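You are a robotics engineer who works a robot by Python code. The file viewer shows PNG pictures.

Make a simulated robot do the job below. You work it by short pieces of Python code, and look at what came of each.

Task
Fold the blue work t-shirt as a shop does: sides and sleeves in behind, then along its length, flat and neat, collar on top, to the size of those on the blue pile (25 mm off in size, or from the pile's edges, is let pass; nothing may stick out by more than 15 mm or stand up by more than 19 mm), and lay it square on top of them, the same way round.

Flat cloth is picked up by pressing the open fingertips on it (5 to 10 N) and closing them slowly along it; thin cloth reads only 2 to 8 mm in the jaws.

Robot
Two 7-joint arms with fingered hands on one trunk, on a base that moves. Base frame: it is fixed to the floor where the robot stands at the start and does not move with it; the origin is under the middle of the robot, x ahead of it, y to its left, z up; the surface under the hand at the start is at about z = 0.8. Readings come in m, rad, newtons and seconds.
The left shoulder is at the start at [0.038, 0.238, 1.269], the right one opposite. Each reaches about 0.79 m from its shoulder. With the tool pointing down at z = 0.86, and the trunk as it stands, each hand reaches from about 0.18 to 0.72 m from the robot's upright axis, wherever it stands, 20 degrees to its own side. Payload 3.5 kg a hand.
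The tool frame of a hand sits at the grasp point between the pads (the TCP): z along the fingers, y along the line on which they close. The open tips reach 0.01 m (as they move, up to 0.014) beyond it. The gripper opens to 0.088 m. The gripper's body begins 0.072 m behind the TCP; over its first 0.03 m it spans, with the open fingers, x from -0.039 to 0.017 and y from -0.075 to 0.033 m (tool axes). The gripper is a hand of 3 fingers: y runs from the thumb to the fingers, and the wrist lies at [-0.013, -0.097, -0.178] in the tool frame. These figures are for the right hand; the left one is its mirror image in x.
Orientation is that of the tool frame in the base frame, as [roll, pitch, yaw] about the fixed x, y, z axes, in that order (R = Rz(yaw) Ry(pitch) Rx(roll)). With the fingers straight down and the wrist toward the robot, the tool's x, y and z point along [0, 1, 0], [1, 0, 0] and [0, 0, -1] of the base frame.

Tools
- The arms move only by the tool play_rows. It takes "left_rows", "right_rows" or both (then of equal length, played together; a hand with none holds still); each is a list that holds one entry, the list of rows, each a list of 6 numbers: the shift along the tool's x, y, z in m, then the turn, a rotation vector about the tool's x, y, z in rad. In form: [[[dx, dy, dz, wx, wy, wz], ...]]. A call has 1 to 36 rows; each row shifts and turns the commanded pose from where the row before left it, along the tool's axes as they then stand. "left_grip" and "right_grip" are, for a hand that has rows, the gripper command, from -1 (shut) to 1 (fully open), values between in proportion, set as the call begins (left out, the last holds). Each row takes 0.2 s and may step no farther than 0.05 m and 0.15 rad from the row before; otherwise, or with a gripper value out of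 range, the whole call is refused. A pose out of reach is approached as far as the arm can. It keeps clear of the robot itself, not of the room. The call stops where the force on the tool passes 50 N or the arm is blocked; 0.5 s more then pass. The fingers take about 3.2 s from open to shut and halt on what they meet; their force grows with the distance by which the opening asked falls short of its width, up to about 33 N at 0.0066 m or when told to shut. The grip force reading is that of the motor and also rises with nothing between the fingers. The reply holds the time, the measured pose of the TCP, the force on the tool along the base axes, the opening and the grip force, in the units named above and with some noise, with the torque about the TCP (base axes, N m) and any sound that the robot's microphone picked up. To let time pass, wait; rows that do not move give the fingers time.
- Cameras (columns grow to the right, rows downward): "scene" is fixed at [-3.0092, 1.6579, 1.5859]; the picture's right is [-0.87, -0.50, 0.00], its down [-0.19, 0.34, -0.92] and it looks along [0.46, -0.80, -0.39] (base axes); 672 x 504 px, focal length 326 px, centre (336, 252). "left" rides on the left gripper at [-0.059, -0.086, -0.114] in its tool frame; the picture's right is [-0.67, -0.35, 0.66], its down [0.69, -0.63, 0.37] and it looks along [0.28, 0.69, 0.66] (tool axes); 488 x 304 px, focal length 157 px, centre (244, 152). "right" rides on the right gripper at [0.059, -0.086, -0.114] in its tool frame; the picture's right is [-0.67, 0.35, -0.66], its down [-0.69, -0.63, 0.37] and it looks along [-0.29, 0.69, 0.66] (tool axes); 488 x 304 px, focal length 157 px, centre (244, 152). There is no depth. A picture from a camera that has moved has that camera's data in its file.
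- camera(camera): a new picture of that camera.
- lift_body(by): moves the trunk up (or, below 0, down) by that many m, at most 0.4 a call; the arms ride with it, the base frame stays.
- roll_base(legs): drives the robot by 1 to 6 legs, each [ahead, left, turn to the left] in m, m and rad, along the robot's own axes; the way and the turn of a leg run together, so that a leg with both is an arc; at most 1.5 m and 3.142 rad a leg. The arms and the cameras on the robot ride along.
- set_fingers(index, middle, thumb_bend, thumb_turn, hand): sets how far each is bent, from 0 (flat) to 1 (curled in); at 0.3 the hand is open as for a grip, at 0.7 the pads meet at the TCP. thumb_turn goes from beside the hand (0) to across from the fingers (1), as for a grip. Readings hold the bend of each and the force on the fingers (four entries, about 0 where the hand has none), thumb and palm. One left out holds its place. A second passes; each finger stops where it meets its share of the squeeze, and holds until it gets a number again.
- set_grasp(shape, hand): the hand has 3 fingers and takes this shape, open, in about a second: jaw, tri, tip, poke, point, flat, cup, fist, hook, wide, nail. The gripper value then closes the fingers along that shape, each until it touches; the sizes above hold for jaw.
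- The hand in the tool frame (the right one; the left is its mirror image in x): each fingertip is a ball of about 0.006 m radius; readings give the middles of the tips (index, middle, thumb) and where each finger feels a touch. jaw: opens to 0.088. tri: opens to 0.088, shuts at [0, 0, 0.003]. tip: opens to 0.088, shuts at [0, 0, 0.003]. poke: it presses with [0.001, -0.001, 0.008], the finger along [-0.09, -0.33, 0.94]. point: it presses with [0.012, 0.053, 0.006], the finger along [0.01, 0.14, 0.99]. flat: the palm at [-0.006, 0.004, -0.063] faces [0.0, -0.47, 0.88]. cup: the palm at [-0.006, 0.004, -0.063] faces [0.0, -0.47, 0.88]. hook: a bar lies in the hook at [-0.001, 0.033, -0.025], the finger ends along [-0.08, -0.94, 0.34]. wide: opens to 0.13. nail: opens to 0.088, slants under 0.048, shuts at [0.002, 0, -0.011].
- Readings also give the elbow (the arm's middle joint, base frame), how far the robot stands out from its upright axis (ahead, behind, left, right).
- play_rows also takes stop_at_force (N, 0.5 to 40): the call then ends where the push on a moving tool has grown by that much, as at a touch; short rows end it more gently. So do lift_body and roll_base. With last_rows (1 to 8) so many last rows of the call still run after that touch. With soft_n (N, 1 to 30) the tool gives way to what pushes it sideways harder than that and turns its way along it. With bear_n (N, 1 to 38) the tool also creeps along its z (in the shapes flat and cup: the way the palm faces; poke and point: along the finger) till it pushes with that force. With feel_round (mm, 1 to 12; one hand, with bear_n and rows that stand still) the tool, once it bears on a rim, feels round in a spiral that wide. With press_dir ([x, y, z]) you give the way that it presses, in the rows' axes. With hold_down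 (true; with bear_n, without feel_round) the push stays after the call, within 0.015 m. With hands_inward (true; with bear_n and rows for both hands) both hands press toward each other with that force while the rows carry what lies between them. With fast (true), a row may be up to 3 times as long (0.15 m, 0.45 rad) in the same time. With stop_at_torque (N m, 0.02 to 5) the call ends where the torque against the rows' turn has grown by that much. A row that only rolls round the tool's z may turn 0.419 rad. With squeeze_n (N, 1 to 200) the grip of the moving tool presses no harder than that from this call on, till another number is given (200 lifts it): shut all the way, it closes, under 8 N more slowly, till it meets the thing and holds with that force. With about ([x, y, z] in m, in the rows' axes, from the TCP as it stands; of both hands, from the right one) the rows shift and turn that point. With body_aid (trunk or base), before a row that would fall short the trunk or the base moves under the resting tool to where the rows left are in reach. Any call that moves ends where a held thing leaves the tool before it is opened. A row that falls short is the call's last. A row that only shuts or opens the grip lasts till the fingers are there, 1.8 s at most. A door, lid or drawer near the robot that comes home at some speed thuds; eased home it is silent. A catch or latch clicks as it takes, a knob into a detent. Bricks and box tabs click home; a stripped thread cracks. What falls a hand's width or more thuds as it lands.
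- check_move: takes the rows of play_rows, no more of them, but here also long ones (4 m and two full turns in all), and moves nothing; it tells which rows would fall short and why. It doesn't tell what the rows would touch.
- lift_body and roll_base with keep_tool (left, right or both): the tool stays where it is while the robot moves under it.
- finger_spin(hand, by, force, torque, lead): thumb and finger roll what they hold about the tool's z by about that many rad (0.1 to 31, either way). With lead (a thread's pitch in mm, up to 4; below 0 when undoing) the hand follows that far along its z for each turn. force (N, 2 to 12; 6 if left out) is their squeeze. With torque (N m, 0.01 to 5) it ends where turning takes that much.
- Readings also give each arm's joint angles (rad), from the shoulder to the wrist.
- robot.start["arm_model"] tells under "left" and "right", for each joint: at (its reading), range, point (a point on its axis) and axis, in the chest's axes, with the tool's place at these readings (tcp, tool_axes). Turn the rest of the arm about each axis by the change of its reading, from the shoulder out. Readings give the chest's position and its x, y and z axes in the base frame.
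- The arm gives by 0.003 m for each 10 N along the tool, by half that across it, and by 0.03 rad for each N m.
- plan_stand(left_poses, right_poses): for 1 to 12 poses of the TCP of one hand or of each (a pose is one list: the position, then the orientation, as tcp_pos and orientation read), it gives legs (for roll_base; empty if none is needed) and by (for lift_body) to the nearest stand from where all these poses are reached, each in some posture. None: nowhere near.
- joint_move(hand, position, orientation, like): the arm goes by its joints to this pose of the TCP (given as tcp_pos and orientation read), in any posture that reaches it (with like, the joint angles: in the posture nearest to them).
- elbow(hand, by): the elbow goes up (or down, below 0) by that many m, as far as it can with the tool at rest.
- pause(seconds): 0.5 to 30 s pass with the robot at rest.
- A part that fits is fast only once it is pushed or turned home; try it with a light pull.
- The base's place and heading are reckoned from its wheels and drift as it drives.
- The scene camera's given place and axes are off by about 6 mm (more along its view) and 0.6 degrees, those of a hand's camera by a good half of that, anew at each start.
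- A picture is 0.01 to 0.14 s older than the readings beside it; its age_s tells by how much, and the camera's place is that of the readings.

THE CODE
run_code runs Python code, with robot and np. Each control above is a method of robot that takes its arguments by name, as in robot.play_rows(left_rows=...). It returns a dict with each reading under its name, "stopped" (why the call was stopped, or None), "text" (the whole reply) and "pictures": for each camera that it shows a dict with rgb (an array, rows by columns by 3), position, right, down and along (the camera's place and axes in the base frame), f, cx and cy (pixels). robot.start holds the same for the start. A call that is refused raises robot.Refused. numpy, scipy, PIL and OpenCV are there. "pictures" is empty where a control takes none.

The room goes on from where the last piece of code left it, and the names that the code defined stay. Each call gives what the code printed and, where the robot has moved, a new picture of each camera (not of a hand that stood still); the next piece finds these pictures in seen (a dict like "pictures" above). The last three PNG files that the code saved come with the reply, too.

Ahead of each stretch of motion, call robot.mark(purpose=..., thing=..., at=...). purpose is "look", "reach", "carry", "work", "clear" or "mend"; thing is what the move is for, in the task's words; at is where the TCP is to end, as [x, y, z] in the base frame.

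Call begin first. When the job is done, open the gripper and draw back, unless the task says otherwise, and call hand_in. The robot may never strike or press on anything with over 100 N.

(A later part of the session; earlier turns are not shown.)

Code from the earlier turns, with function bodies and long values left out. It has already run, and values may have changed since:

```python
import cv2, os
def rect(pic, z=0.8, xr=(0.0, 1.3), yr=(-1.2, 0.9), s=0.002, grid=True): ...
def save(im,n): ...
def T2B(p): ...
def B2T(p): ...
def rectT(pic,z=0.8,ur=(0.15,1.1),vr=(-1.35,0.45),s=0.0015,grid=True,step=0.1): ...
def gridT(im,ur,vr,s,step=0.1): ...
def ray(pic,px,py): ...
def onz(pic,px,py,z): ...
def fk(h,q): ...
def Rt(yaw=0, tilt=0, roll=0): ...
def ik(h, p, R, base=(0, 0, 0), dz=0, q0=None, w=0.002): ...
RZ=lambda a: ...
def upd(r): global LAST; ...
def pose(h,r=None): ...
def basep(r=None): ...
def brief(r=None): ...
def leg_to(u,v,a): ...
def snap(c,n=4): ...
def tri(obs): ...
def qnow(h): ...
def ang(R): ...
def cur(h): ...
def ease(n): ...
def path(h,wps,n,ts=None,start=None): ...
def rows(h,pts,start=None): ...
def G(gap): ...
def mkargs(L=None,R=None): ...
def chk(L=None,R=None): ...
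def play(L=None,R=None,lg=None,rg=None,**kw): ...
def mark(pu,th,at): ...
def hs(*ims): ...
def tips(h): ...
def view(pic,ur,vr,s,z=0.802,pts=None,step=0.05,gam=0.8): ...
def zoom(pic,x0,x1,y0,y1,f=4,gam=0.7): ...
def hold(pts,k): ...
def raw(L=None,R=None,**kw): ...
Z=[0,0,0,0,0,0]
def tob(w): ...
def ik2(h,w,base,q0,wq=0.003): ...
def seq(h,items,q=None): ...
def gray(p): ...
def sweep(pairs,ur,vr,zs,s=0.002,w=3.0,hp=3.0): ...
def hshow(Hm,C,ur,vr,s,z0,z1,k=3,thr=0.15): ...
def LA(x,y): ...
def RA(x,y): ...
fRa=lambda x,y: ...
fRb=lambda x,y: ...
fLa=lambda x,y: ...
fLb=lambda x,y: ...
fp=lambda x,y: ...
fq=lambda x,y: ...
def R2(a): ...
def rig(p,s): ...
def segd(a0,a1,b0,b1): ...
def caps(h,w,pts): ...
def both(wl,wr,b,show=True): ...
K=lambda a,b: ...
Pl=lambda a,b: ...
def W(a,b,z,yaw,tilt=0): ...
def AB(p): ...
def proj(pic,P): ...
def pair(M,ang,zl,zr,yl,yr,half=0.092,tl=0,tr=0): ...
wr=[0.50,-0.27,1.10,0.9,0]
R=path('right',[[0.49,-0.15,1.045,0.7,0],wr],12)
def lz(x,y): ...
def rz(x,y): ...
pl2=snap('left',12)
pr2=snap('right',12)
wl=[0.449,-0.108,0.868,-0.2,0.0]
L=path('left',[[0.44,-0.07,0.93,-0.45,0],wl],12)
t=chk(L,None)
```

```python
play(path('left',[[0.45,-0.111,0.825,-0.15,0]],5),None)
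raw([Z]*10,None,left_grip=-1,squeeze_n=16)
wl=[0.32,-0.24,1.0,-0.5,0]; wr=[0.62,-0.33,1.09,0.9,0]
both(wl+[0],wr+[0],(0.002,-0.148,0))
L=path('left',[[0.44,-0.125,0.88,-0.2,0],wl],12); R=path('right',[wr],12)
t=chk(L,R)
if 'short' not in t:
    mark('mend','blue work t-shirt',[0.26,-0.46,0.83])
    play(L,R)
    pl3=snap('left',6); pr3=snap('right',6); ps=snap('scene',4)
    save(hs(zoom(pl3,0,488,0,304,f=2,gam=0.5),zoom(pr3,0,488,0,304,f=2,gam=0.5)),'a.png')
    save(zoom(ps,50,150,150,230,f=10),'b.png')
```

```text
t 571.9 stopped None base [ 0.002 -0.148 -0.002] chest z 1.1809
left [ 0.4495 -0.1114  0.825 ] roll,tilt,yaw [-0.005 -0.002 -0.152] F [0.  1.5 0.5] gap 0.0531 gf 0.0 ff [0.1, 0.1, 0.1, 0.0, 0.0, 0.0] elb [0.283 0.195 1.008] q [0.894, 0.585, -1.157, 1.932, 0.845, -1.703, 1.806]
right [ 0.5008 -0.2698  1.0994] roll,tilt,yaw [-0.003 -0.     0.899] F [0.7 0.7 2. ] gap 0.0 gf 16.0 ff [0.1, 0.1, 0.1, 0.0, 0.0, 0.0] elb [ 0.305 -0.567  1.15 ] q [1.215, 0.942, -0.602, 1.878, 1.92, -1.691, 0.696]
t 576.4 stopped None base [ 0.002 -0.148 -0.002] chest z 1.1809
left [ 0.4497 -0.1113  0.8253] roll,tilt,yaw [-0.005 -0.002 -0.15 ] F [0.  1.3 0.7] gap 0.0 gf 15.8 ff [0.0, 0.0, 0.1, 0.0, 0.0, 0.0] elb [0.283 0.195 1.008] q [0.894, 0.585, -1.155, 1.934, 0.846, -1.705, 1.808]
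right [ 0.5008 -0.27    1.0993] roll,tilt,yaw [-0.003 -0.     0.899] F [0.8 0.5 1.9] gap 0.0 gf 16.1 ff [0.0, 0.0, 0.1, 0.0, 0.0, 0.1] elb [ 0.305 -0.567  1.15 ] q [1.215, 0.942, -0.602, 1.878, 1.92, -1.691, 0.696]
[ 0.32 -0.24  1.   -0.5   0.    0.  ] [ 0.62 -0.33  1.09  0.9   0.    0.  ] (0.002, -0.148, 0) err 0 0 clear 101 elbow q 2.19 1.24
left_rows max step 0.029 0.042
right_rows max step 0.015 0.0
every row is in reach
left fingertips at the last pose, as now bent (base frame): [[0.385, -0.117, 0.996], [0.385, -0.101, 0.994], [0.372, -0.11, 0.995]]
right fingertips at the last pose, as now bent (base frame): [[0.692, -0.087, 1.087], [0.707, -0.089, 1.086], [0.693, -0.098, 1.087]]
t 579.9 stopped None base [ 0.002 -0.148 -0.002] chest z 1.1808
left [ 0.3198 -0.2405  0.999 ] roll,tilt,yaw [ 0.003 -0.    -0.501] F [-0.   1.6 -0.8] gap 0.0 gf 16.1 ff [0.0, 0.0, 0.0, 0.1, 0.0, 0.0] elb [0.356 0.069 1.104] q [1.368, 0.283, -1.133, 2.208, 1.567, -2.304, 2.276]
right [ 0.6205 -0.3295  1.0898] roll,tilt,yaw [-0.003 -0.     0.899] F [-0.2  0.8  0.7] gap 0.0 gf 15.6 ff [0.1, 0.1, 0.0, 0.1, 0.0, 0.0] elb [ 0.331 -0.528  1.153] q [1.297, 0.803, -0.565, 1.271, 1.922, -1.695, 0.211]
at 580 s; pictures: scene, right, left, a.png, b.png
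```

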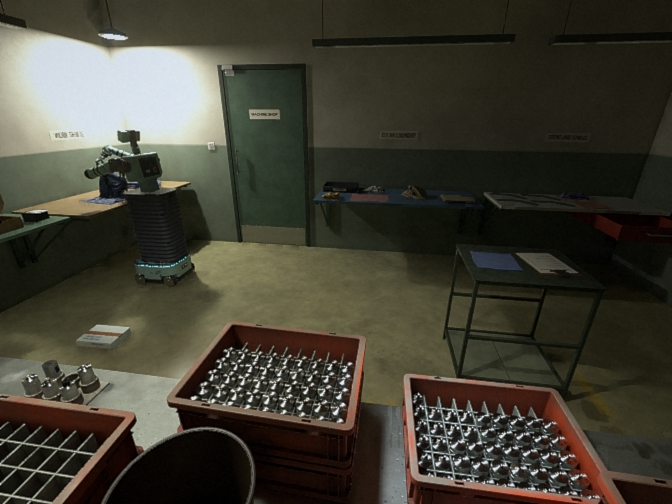

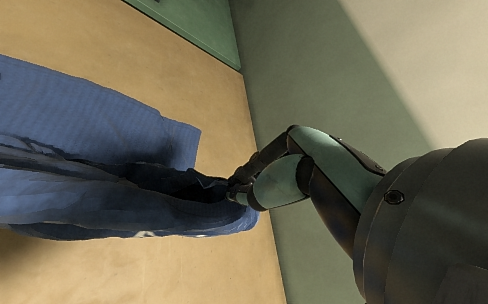

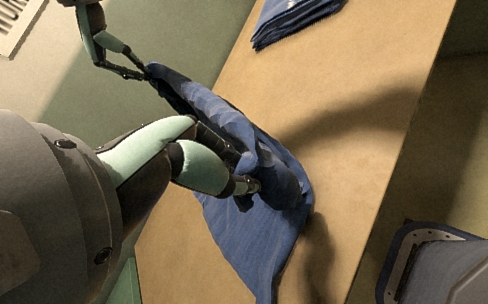

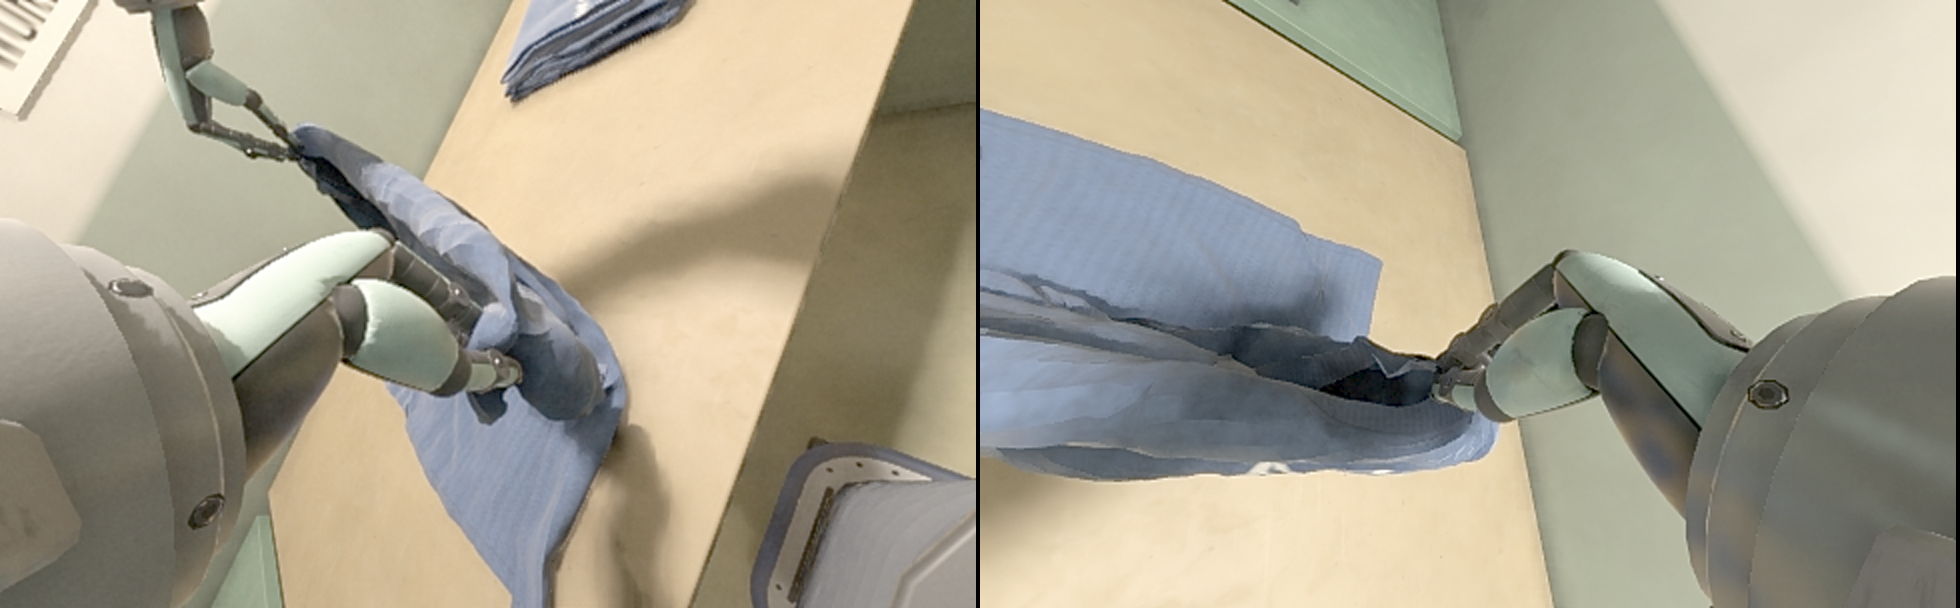

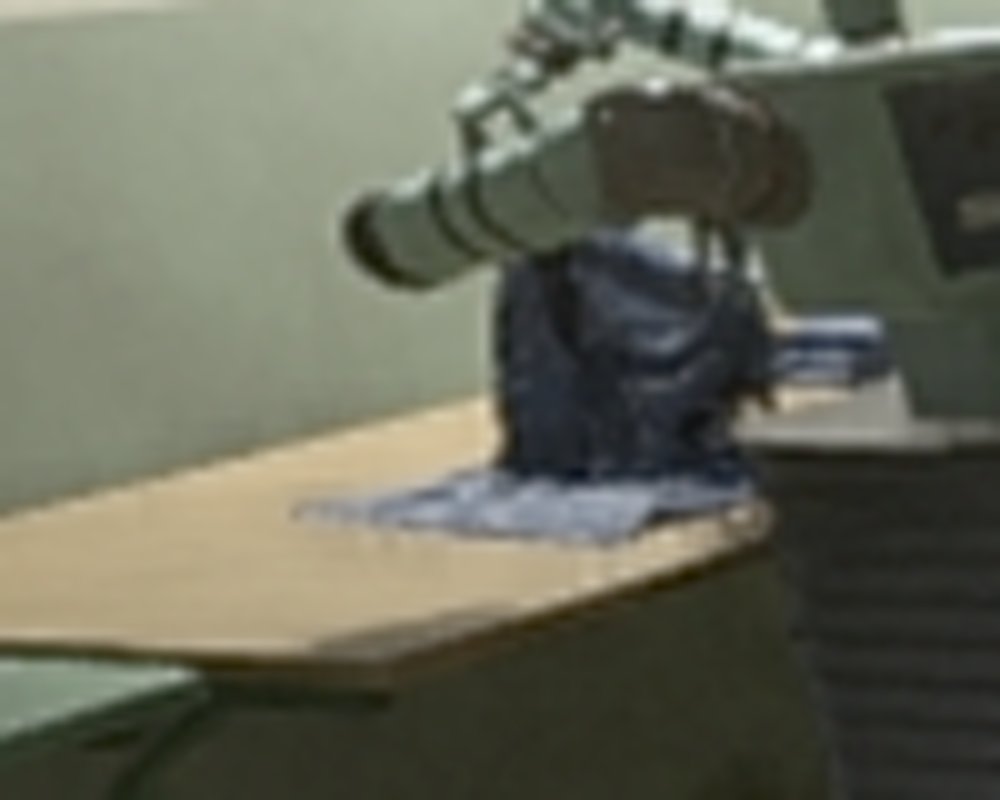

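```python
wl=[0.275,-0.22,1.0,-1.0,0]; wr=[0.665,-0.35,1.09,0.9,0]
L=path('left',[wl],7); R=path('right',[wr],7)
t=chk(L,R)
both([0.262,-0.47,0.825,-1.0,0,0],[0.655,-0.615,0.83,0.9,0,0],(0.002,-0.37,0))
if 'short' not in t:
    play(L,R,stop_at_force=8)
    upd(robot.roll_base(legs=[leg_to(0.002,-0.37,0)])); brief()
    ps=snap('scene',4)
    save(zoom(ps,50,170,150,230,f=10),'b.png')
```

```text
left_rows max step 0.01 0.097
right_rows max step 0.01 0.001
every row is in reach
left fingertips at the last pose, as now bent (base frame): [[0.333, -0.113, 0.997], [0.341, -0.099, 0.995], [0.325, -0.102, 0.996]]
right fingertips at the last pose, as now bent (base frame): [[0.741, -0.09, 1.087], [0.756, -0.092, 1.086], [0.742, -0.101, 1.087]]
[ 0.26 -0.47  0.82 -1.    0.    0.  ] [ 0.66 -0.62  0.83  0.9   0.    0.  ] (0.002, -0.37, 0) err 0 0 clear 173 elbow q 2.08 0.61
t 582.7 stopped None base [ 0.002 -0.148 -0.002] chest z 1.1818
left [ 0.2758 -0.22    1.0002] roll,tilt,yaw [ 0.002  0.004 -0.997] F [ 4.2 -1.7 -0.6] gap 0.0 gf 16.1 ff [0.0, 0.0, 0.0, 0.0, 0.0, 0.0] elb [0.335 0.104 1.053] q [1.155, 0.339, -1.005, 2.382, 1.492, -2.1, 1.639]
right [ 0.6644 -0.3485  1.0895] roll,tilt,yaw [0.003 0.    0.906] F [-5.7  3.5 -2.5] gap 0.0 gf 15.9 ff [0.1, 0.0, 0.1, 0.0, 0.0, 0.1] elb [ 0.348 -0.494  1.172] q [1.401, 0.705, -0.55, 0.918, 1.909, -1.703, -0.016]
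t 585.3 stopped None base [ 0.006 -0.376  0.006] chest z 1.1817
left [ 0.2762 -0.443   1.0002] roll,tilt,yaw [ 0.002  0.    -0.99 ] F [ 4.9 -0.4 -1.6] gap 0.0 gf 16.0 ff [0.0, 0.0, 0.0, 0.0, 0.1, 0.1] elb [ 0.332 -0.116  1.054] q [1.157, 0.34, -1.005, 2.382, 1.496, -2.1, 1.641]
right [ 0.666  -0.5693  1.089 ] roll,tilt,yaw [0.004 0.002 0.913] F [-4.9  3.1  0.5] gap 0.0 gf 16.1 ff [0.1, 0.0, 0.1, 0.0, 0.0, 0.0] elb [ 0.35  -0.716  1.172] q [1.401, 0.705, -0.55, 0.918, 1.908, -1.702, -0.016]
at 586 s; pictures: scene, right, left, b.png
```

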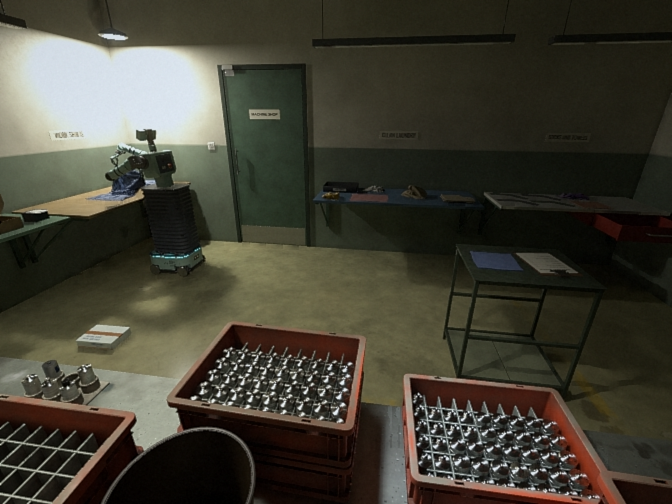

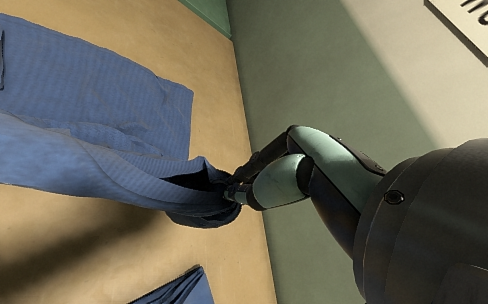

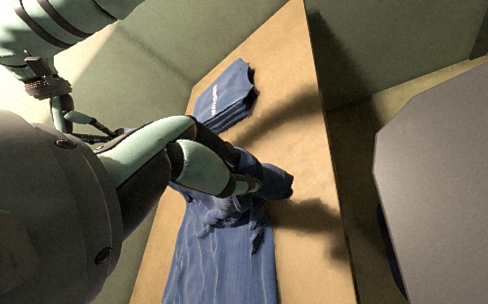

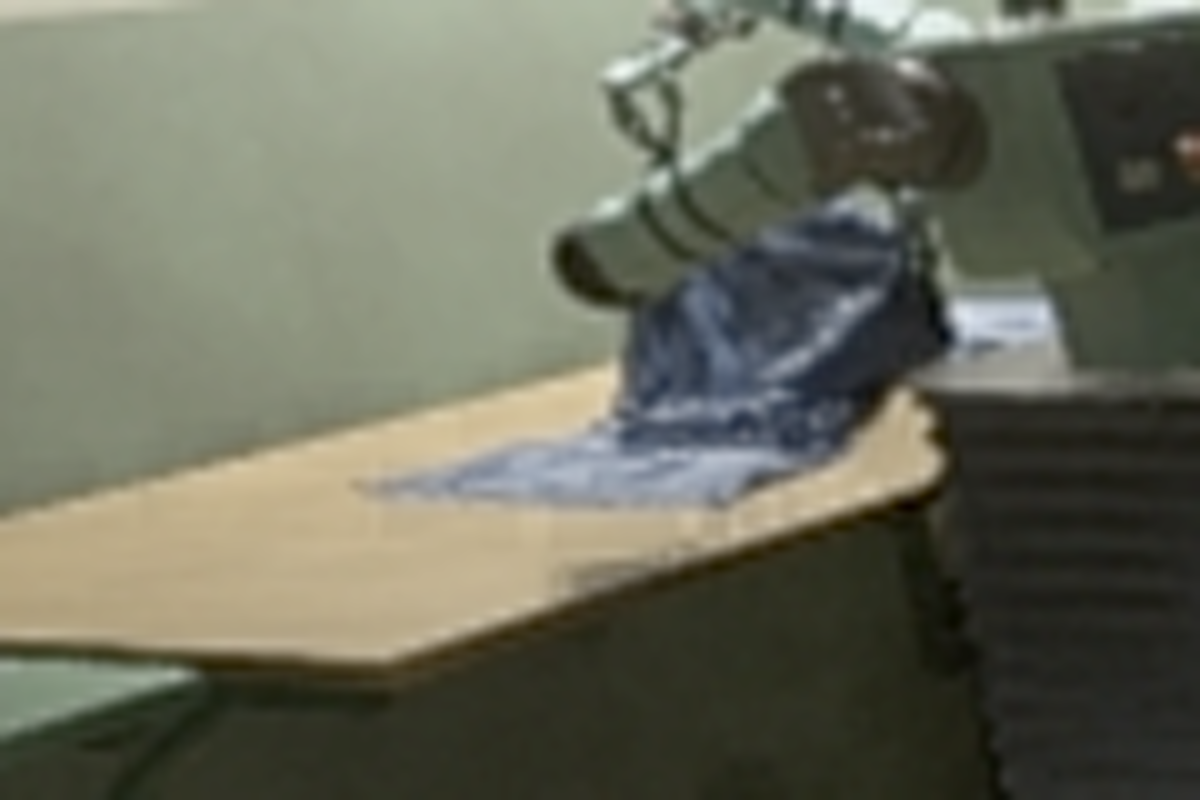

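```python
pl3=snap('left',8); pr3=snap('right',8)
save(hs(zoom(pl3,120,340,40,304,f=4,gam=0.6),zoom(pr3,0,260,0,304,f=4,gam=0.6)),'a.png')
```

```text
at 586 s; pictures: a.png
```

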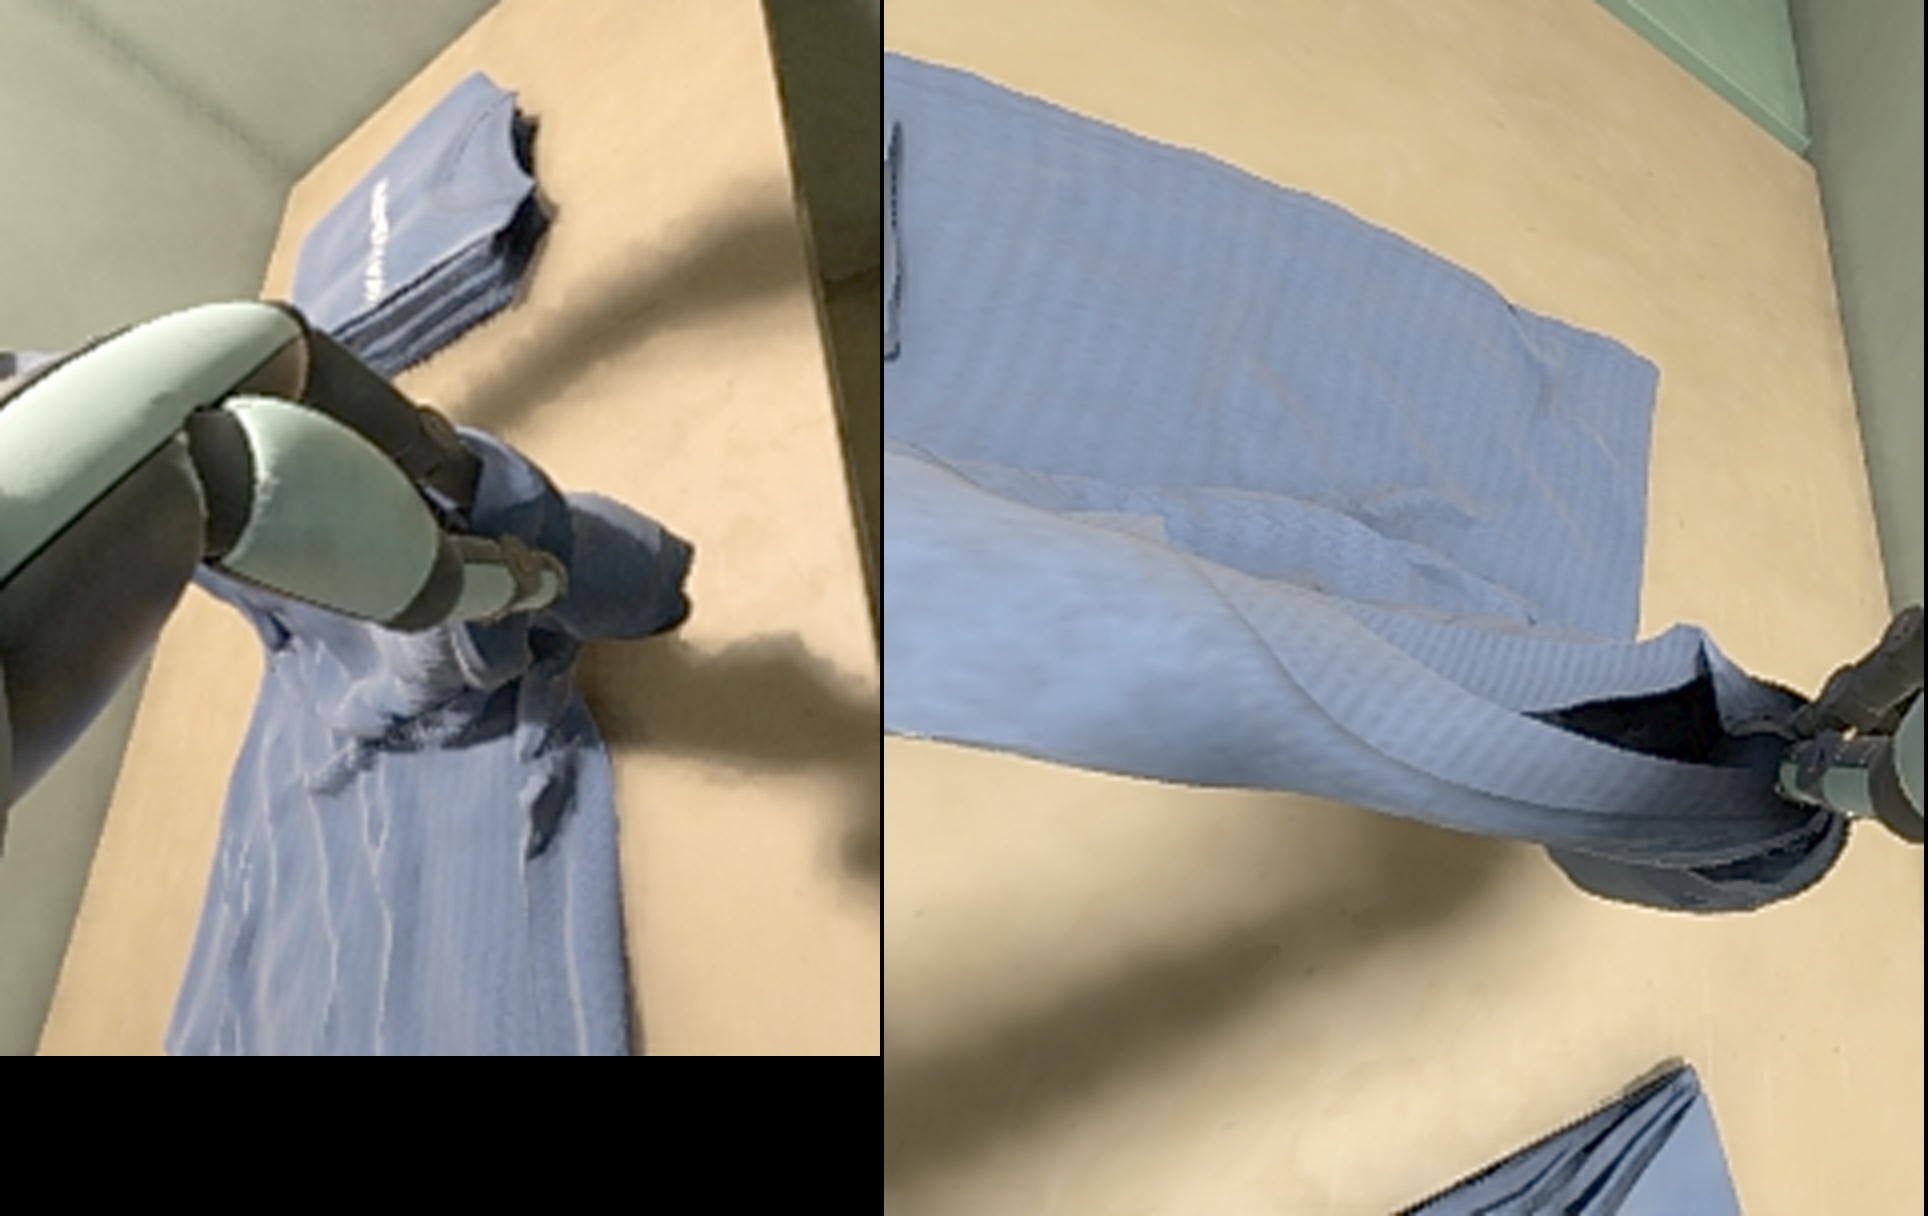

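```python
L=path('left',[[0.27,-0.485,0.92,-1.0,0],[0.268,-0.50,0.822,-1.0,0]],12); R=path('right',[[0.662,-0.615,0.97,0.8,0],[0.658,-0.625,0.822,0.7,0]],12)
t=chk(L,R)
if 'short' not in t:
    play(L,R)
    mark('clear','blue work t-shirt',[0.4,-0.25,1.05])
    raw([Z]*5,[Z]*5,left_grip=G(0.04),right_grip=G(0.04))
    L=path('left',[[0.27,-0.495,0.87,-1.0,0],[0.40,-0.2,1.08,-1.1,-0.1]],16); R=path('right',[[0.655,-0.625,0.87,0.7,0],[0.52,-0.62,1.08,1.1,-0.1]],16)
    t=chk(L,R)
    if 'short' not in t:
        play(L,R)
        pl=snap('left',6); pr=snap('right',6)
        save(np.vstack([view(pl,(0.2,0.9),(-0.8,0.1),0.0008,z=0.805),view(pr,(0.2,0.9),(-0.8,0.1),0.0008,z=0.805)]),'b.png')
        save(hs(zoom(pl,0,488,0,304,f=2),zoom(pr,0,488,0,304,f=2)),'a.png')
```

```text
left_rows max step 0.021 0.002
right_rows max step 0.031 0.025
every row is in reach
left fingertips at the last pose, as now bent (base frame): [[0.426, -0.377, 0.818], [0.433, -0.362, 0.818], [0.417, -0.366, 0.818]]
right fingertips at the last pose, as now bent (base frame): [[0.832, -0.349, 0.82], [0.844, -0.356, 0.82], [0.829, -0.36, 0.819]]
t 589.1 stopped None base [ 0.006 -0.376  0.006] chest z 1.1813
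left [ 0.2686 -0.4992  0.8232] roll,tilt,yaw [ 0.002  0.    -0.997] F [ 3.4 -0.6  0.7] gap 0.0 gf 16.0 ff [0.0, 0.0, 0.0, 0.0, 0.0, 0.1] elb [ 0.261 -0.129  0.959] q [0.836, 0.215, -1.349, 1.997, 0.777, -1.588, 1.251]
right [ 0.6574 -0.6241  0.8227] roll,tilt,yaw [-0.  -0.   0.7] F [-3.5 -0.   3.7] gap 0.0 gf 16.4 ff [0.1, 0.1, 0.0, 0.0, 0.1, 0.0] elb [ 0.306 -0.725  1.041] q [0.963, 0.595, -0.527, 0.82, 1.55, -1.122, -0.347]
t 592.2 stopped None base [ 0.006 -0.376  0.006] chest z 1.1812
left [ 0.2681 -0.499   0.8227] roll,tilt,yaw [ 0.002  0.    -0.997] F [0.3 0.5 0.2] gap 0.04 gf 0.2 ff [0.1, 0.0, 0.0, 0.0, 0.0, 0.1] elb [ 0.261 -0.129  0.959] q [0.836, 0.215, -1.351, 1.998, 0.777, -1.588, 1.253]
right [ 0.6578 -0.6243  0.8229] roll,tilt,yaw [-0.002  0.002  0.703] F [-0.3 -0.1  2.7] gap 0.0188 gf 1.1 ff [0.1, 0.0, 0.1, 0.0, 0.1, 0.1] elb [ 0.306 -0.725  1.041] q [0.963, 0.597, -0.525, 0.822, 1.55, -1.122, -0.349]
left_rows max step 0.039 0.016
right_rows max step 0.025 0.05
every row is in reach
left fingertips at the last pose, as now bent (base frame): [[0.46, -0.066, 1.072], [0.47, -0.055, 1.073], [0.425, -0.027, 1.079]]
right fingertips at the last pose, as now bent (base frame): [[0.702, -0.379, 1.075], [0.716, -0.383, 1.075], [0.703, -0.411, 1.08]]
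t 596.1 stopped None base [ 0.006 -0.376  0.006] chest z 1.181
left [ 0.4004 -0.1989  1.079 ] roll,tilt,yaw [-0.003 -0.095 -1.101] F [-1.3  0.9 -0.9] gap 0.04 gf 0.2 ff [0.0, 0.0, 0.0, 0.1, 0.1, 0.0] elb [0.251 0.087 1.111] q [0.923, 1.04, -0.305, 2.178, 2.208, -1.946, 0.684]
right [ 0.5203 -0.6187  1.0802] roll,tilt,yaw [-0.    -0.105  1.098] F [ 0.9 -0.5  0.4] gap 0.0394 gf 0.0 ff [0.0, 0.2, 0.0, 0.0, 0.0, 0.0] elb [ 0.27  -0.832  1.152] q [1.093, 1.108, -0.503, 1.642, 2.224, -1.826, 0.185]
at 596 s; pictures: scene, right, left, b.png, a.png
```

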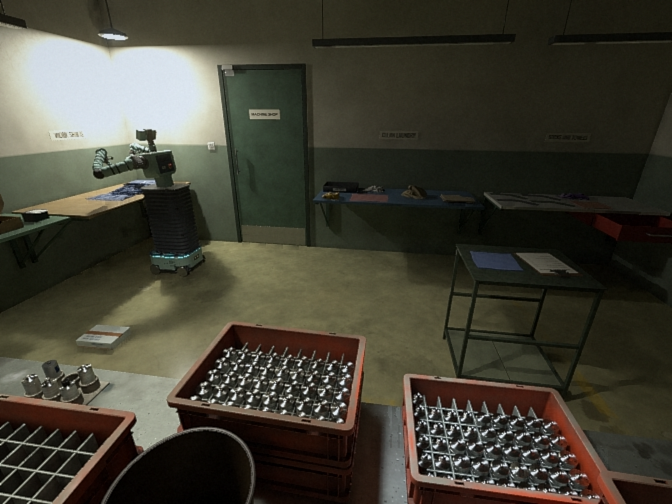

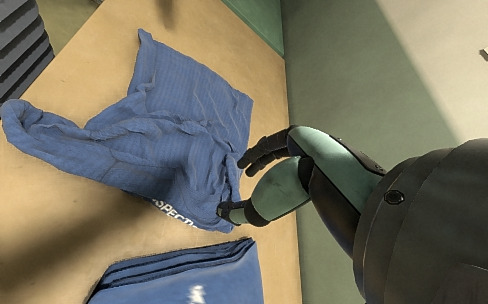

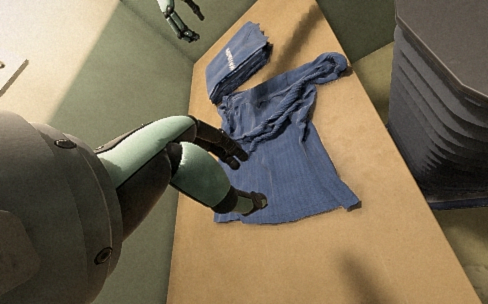

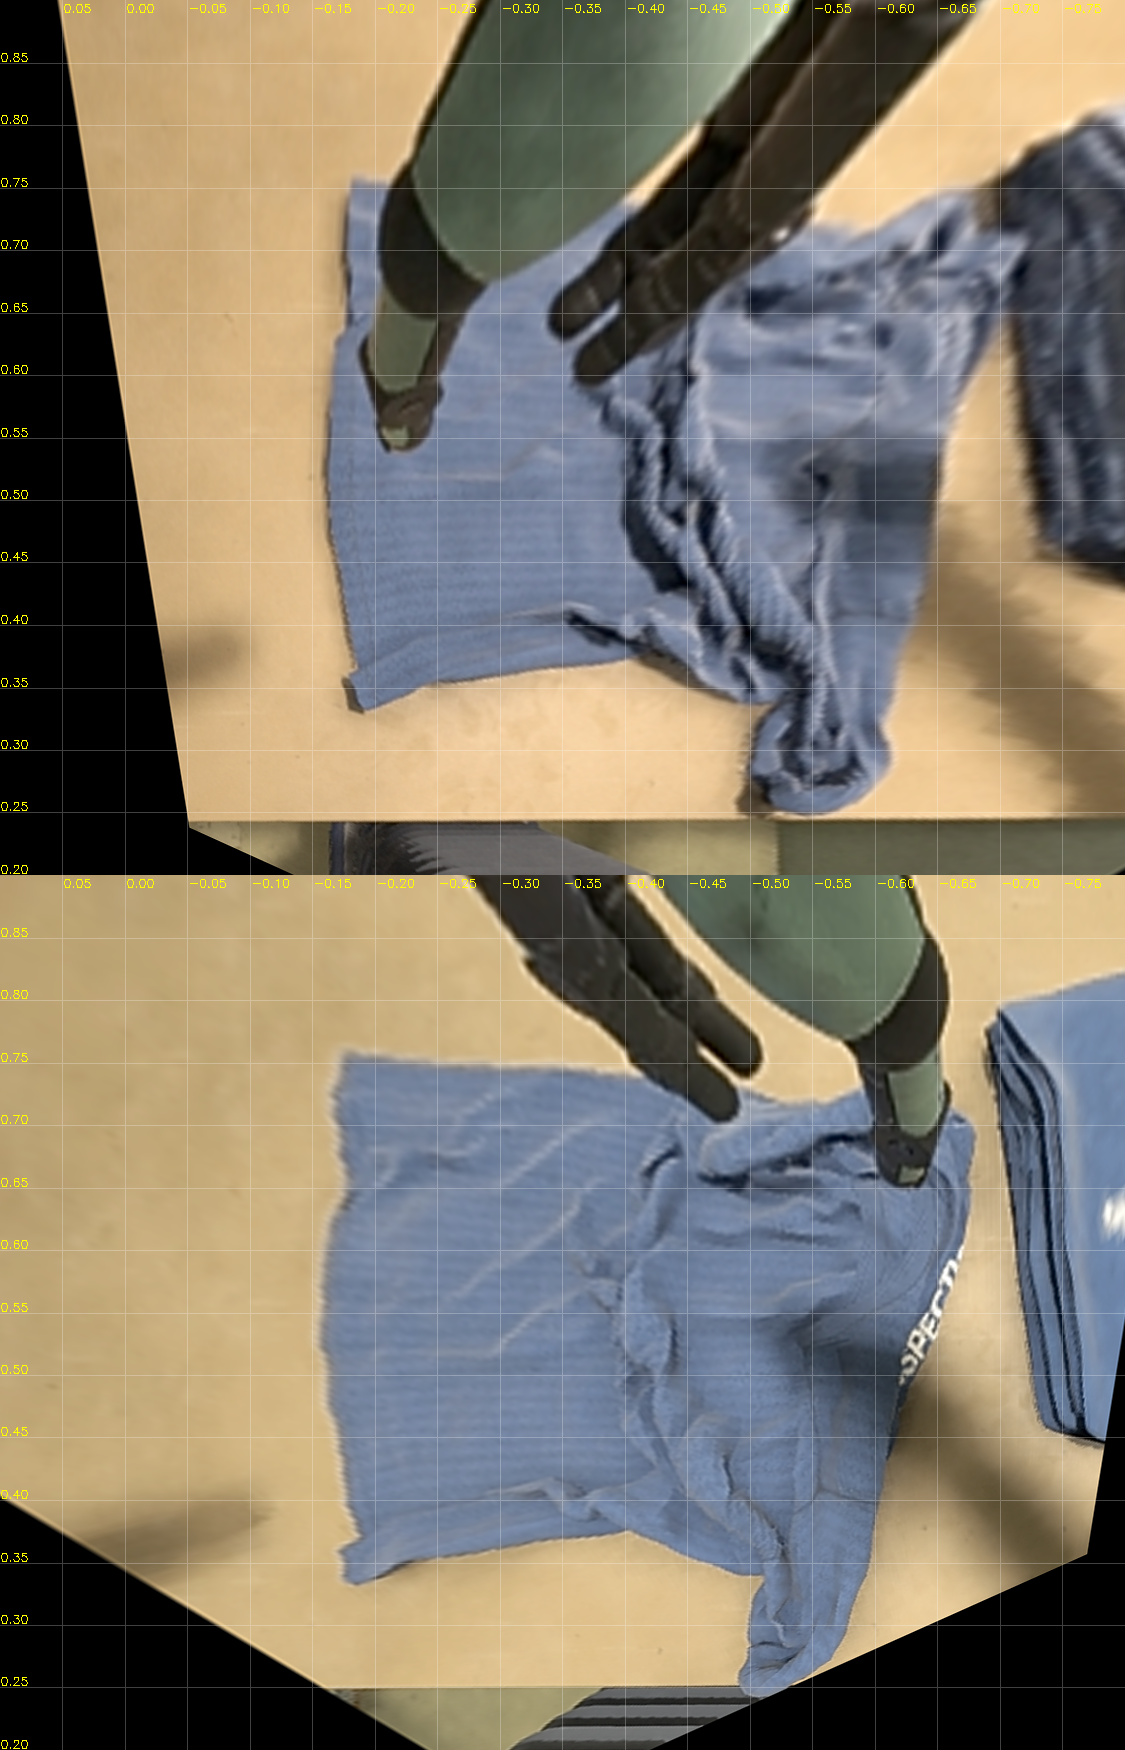

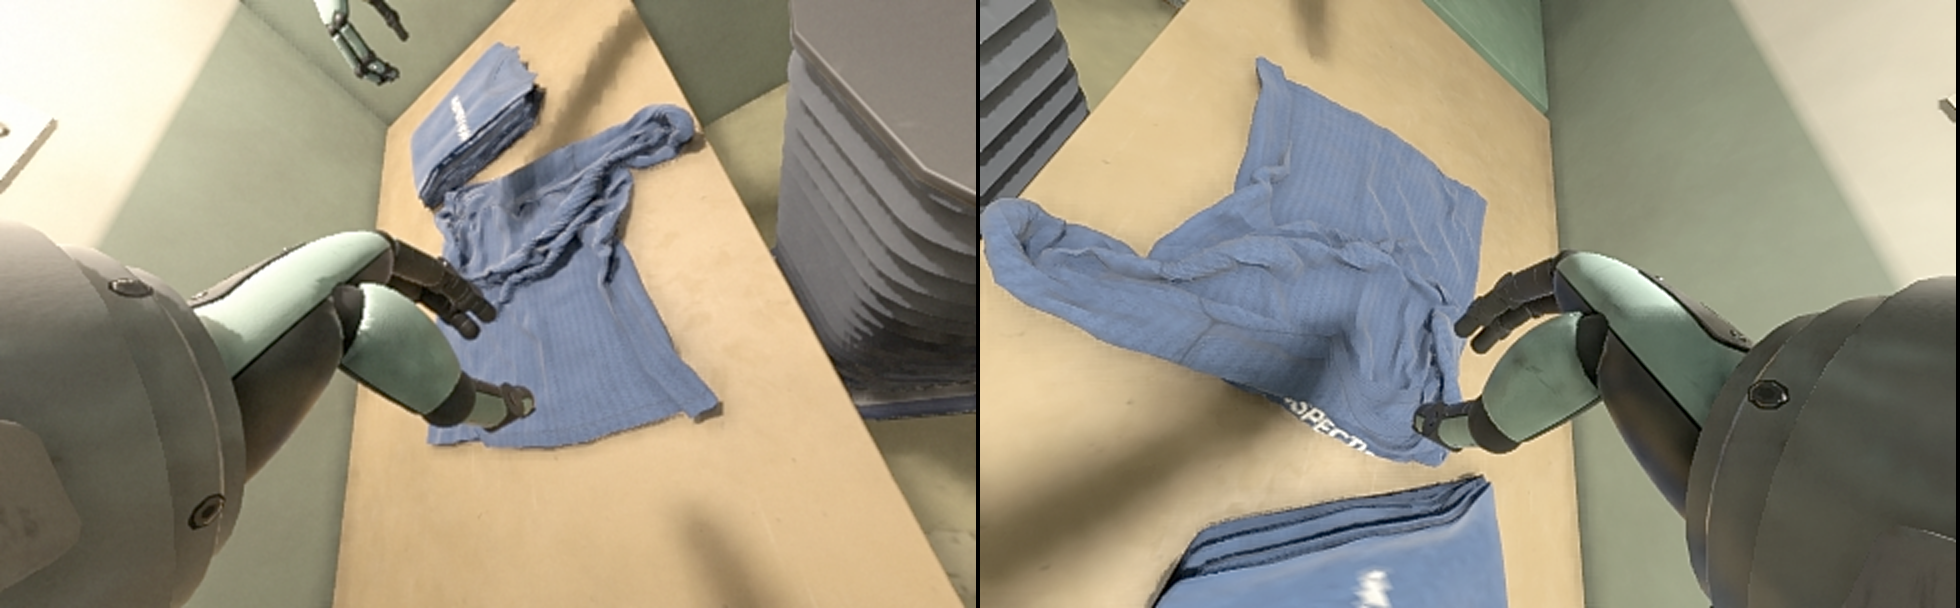

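```python
mark('mend','hem of the blue work t-shirt',[0.345,-0.19,0.81])
upd(robot.roll_base(legs=[leg_to(0.008,-0.10,0)])); brief()
wl=[0.345,-0.17,0.885,-1.45,0]; wr=[0.715,-0.195,0.885,0.3,0.15]
both(wl+[0],wr+[0],(0.008,-0.10,0))
L=path('left',[wl],14); R=path('right',[wr],14)
t=chk(L,R)
if 'short' not in t:
    play(L,R,lg=0.036,rg=0.036)
    pl2=snap('left',8); pr2=snap('right',8)
    save(hs(zoom(pl2,170,400,60,260,f=4,gam=0.5),zoom(pr2,60,300,100,304,f=4,gam=0.6)),'a.png')
    save(hs(view(pl2,(0.28,0.48),(-0.35,-0.12),0.0003,z=0.808,pts=tips('left'),gam=0.6),view(pr2,(0.6,0.8),(-0.35,-0.12),0.0003,z=0.805,pts=tips('right'),gam=0.6)),'b.png')
```

```text
t 598.6 stopped None base [ 0.005 -0.103  0.01 ] chest z 1.181
left [0.4019 0.077  1.0785] roll,tilt,yaw [-0.003 -0.095 -1.101] F [-0.7 -0.4  0.2] gap 0.04 gf 0.1 ff [0.0, 0.0, 0.1, 0.1, 0.0, 0.0] elb [0.252 0.36  1.111] q [0.922, 1.038, -0.305, 2.178, 2.206, -1.946, 0.684]
right [ 0.522  -0.3426  1.0807] roll,tilt,yaw [ 0.    -0.107  1.1  ] F [-0.6  0.3  0.1] gap 0.0394 gf 0.0 ff [0.0, 0.0, 0.0, 0.1, 0.1, 0.0] elb [ 0.272 -0.558  1.152] q [1.094, 1.107, -0.504, 1.642, 2.224, -1.826, 0.185]
[ 0.34 -0.17  0.88 -1.45  0.    0.  ] [ 0.72 -0.2   0.88  0.3   0.15  0.  ] (0.008, -0.1, 0) err 0 0 clear 107 elbow q 1.98 0.86
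left_rows max step 0.031 0.035
right_rows max step 0.03 0.082
every row is in reach
left fingertips at the last pose, as now bent (base frame): [[0.391, -0.064, 0.881], [0.404, -0.057, 0.882], [0.371, -0.015, 0.883]]
right fingertips at the last pose, as now bent (base frame): [[0.757, 0.089, 0.886], [0.765, 0.078, 0.886], [0.718, 0.053, 0.878]]
t 601.9 stopped None base [ 0.005 -0.103  0.008] chest z 1.1814
left [ 0.3448 -0.1716  0.8853] roll,tilt,yaw [ 0.002 -0.004 -1.447] F [ 0.2  1.7 -1.2] gap 0.036 gf 0.0 ff [0.0, 0.1, 0.0, 0.1, 0.0, 0.0] elb [0.247 0.17  0.947] q [0.717, 0.257, -0.817, 1.972, 1.347, -1.726, 0.374]
right [ 0.7157 -0.1964  0.8851] roll,tilt,yaw [0.002 0.152 0.304] F [ 0.4 -0.4  1.8] gap 0.036 gf 0.1 ff [0.1, 0.0, 0.0, 0.1, 0.1, 0.0] elb [ 0.34  -0.37   1.061] q [1.147, 0.374, -0.696, 0.871, 0.929, -0.956, 0.564]
at 602 s; pictures: scene, right, left, a.png, b.png
```

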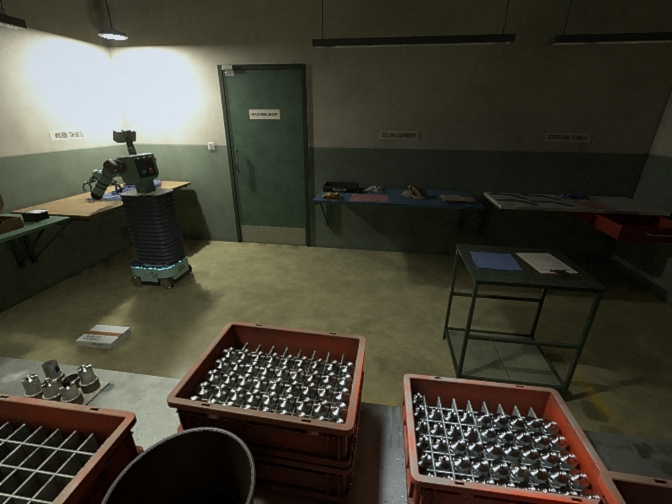

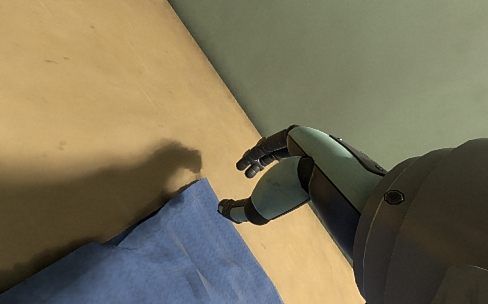

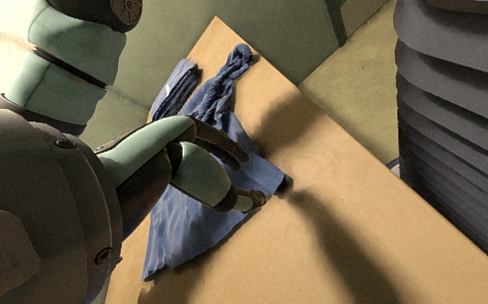

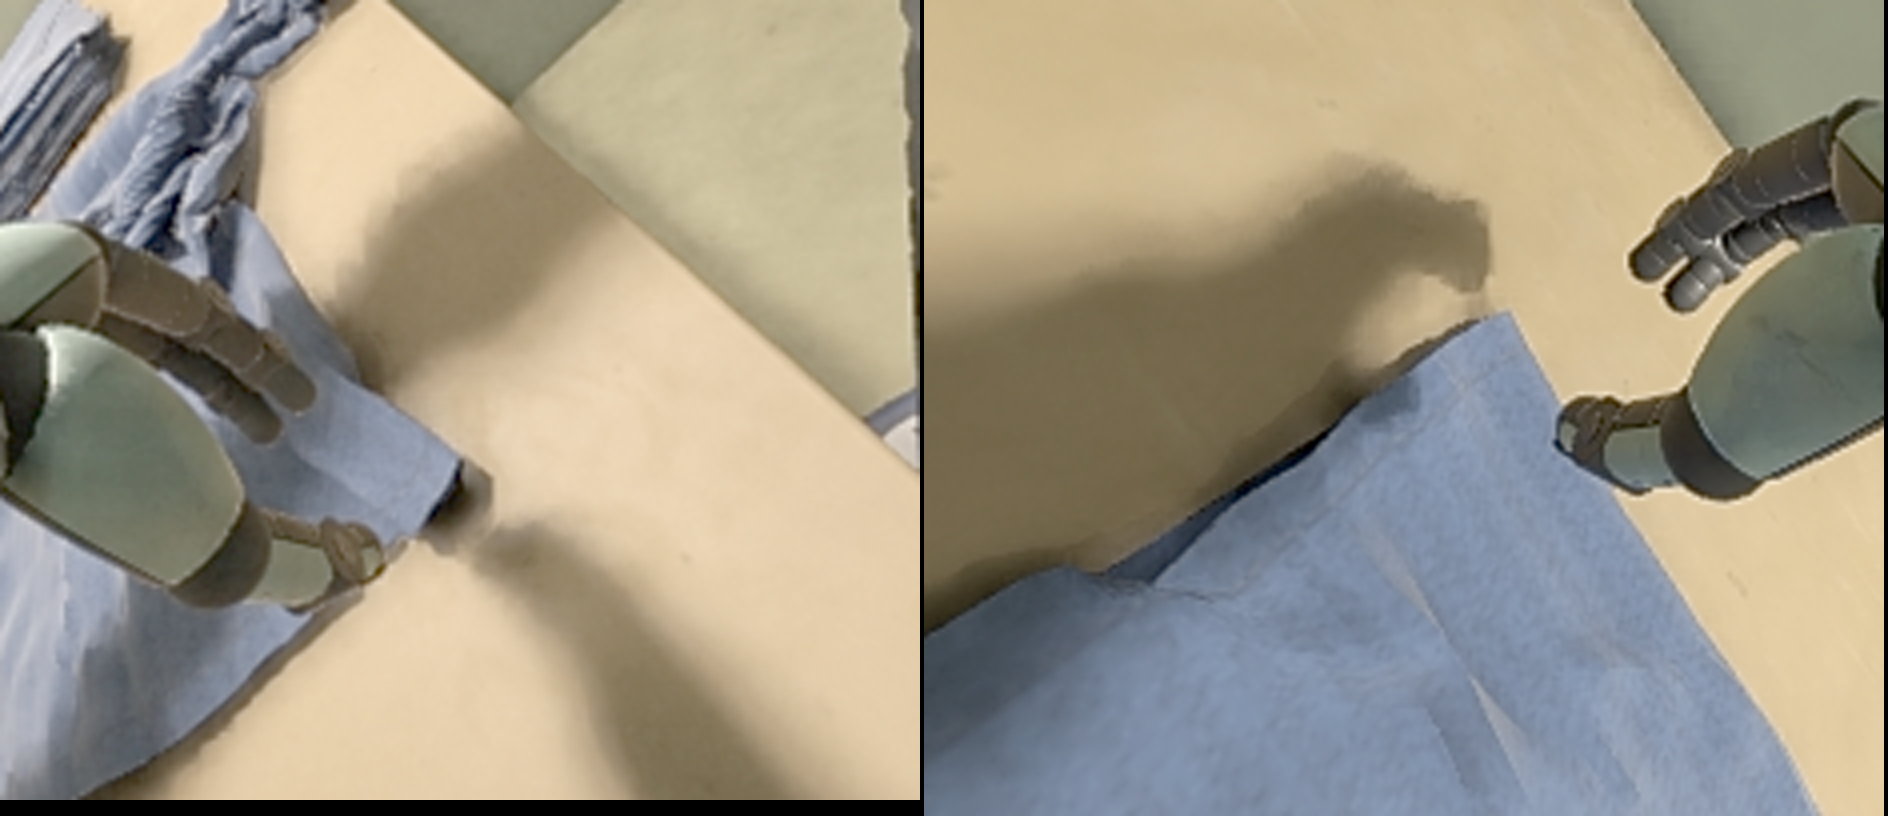

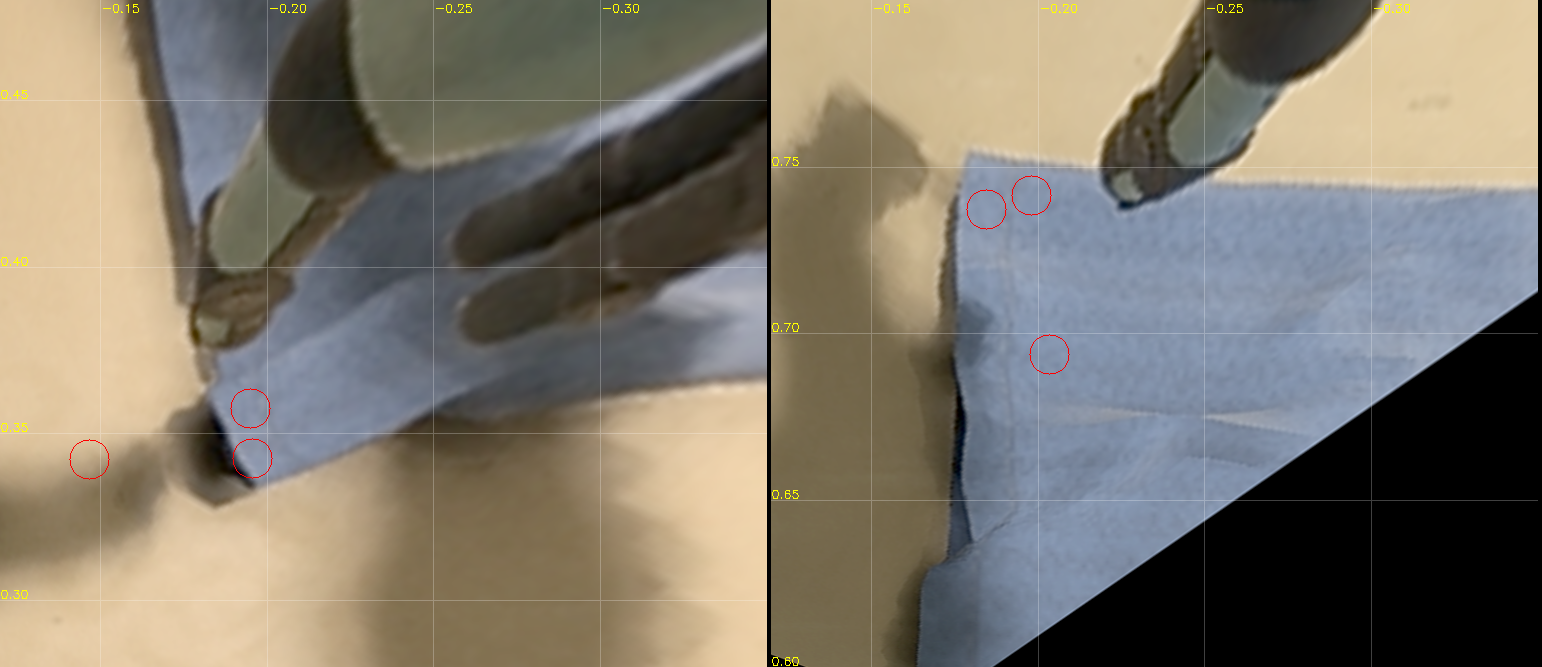

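```python
pl2=snap('left',16)
def enh(pic,x0,x1,y0,y1,f):
    a=pic['rgb'][y0:y1,x0:x1].astype(float); g=a@[.3,.4,.3]; g=np.log(g+8)
    g=cv2.resize(g,None,fx=f,fy=f,interpolation=cv2.INTER_CUBIC)
    d=g-cv2.GaussianBlur(g,(0,0),6*f)
    o=np.clip(128+(g-np.median(g))*60+d*260,0,255).astype(np.uint8); return np.dstack([o]*3)
save(hs(zoom(pl2,215,305,105,215,f=9,gam=0.6),enh(pl,300,375,120,225,9)),'a.png')
save(hs(enh(pr,105,185,20,125,9),zoom(pr,105,185,20,125,9)),'b.png')
```

```text
at 602 s; pictures: a.png, b.png
```

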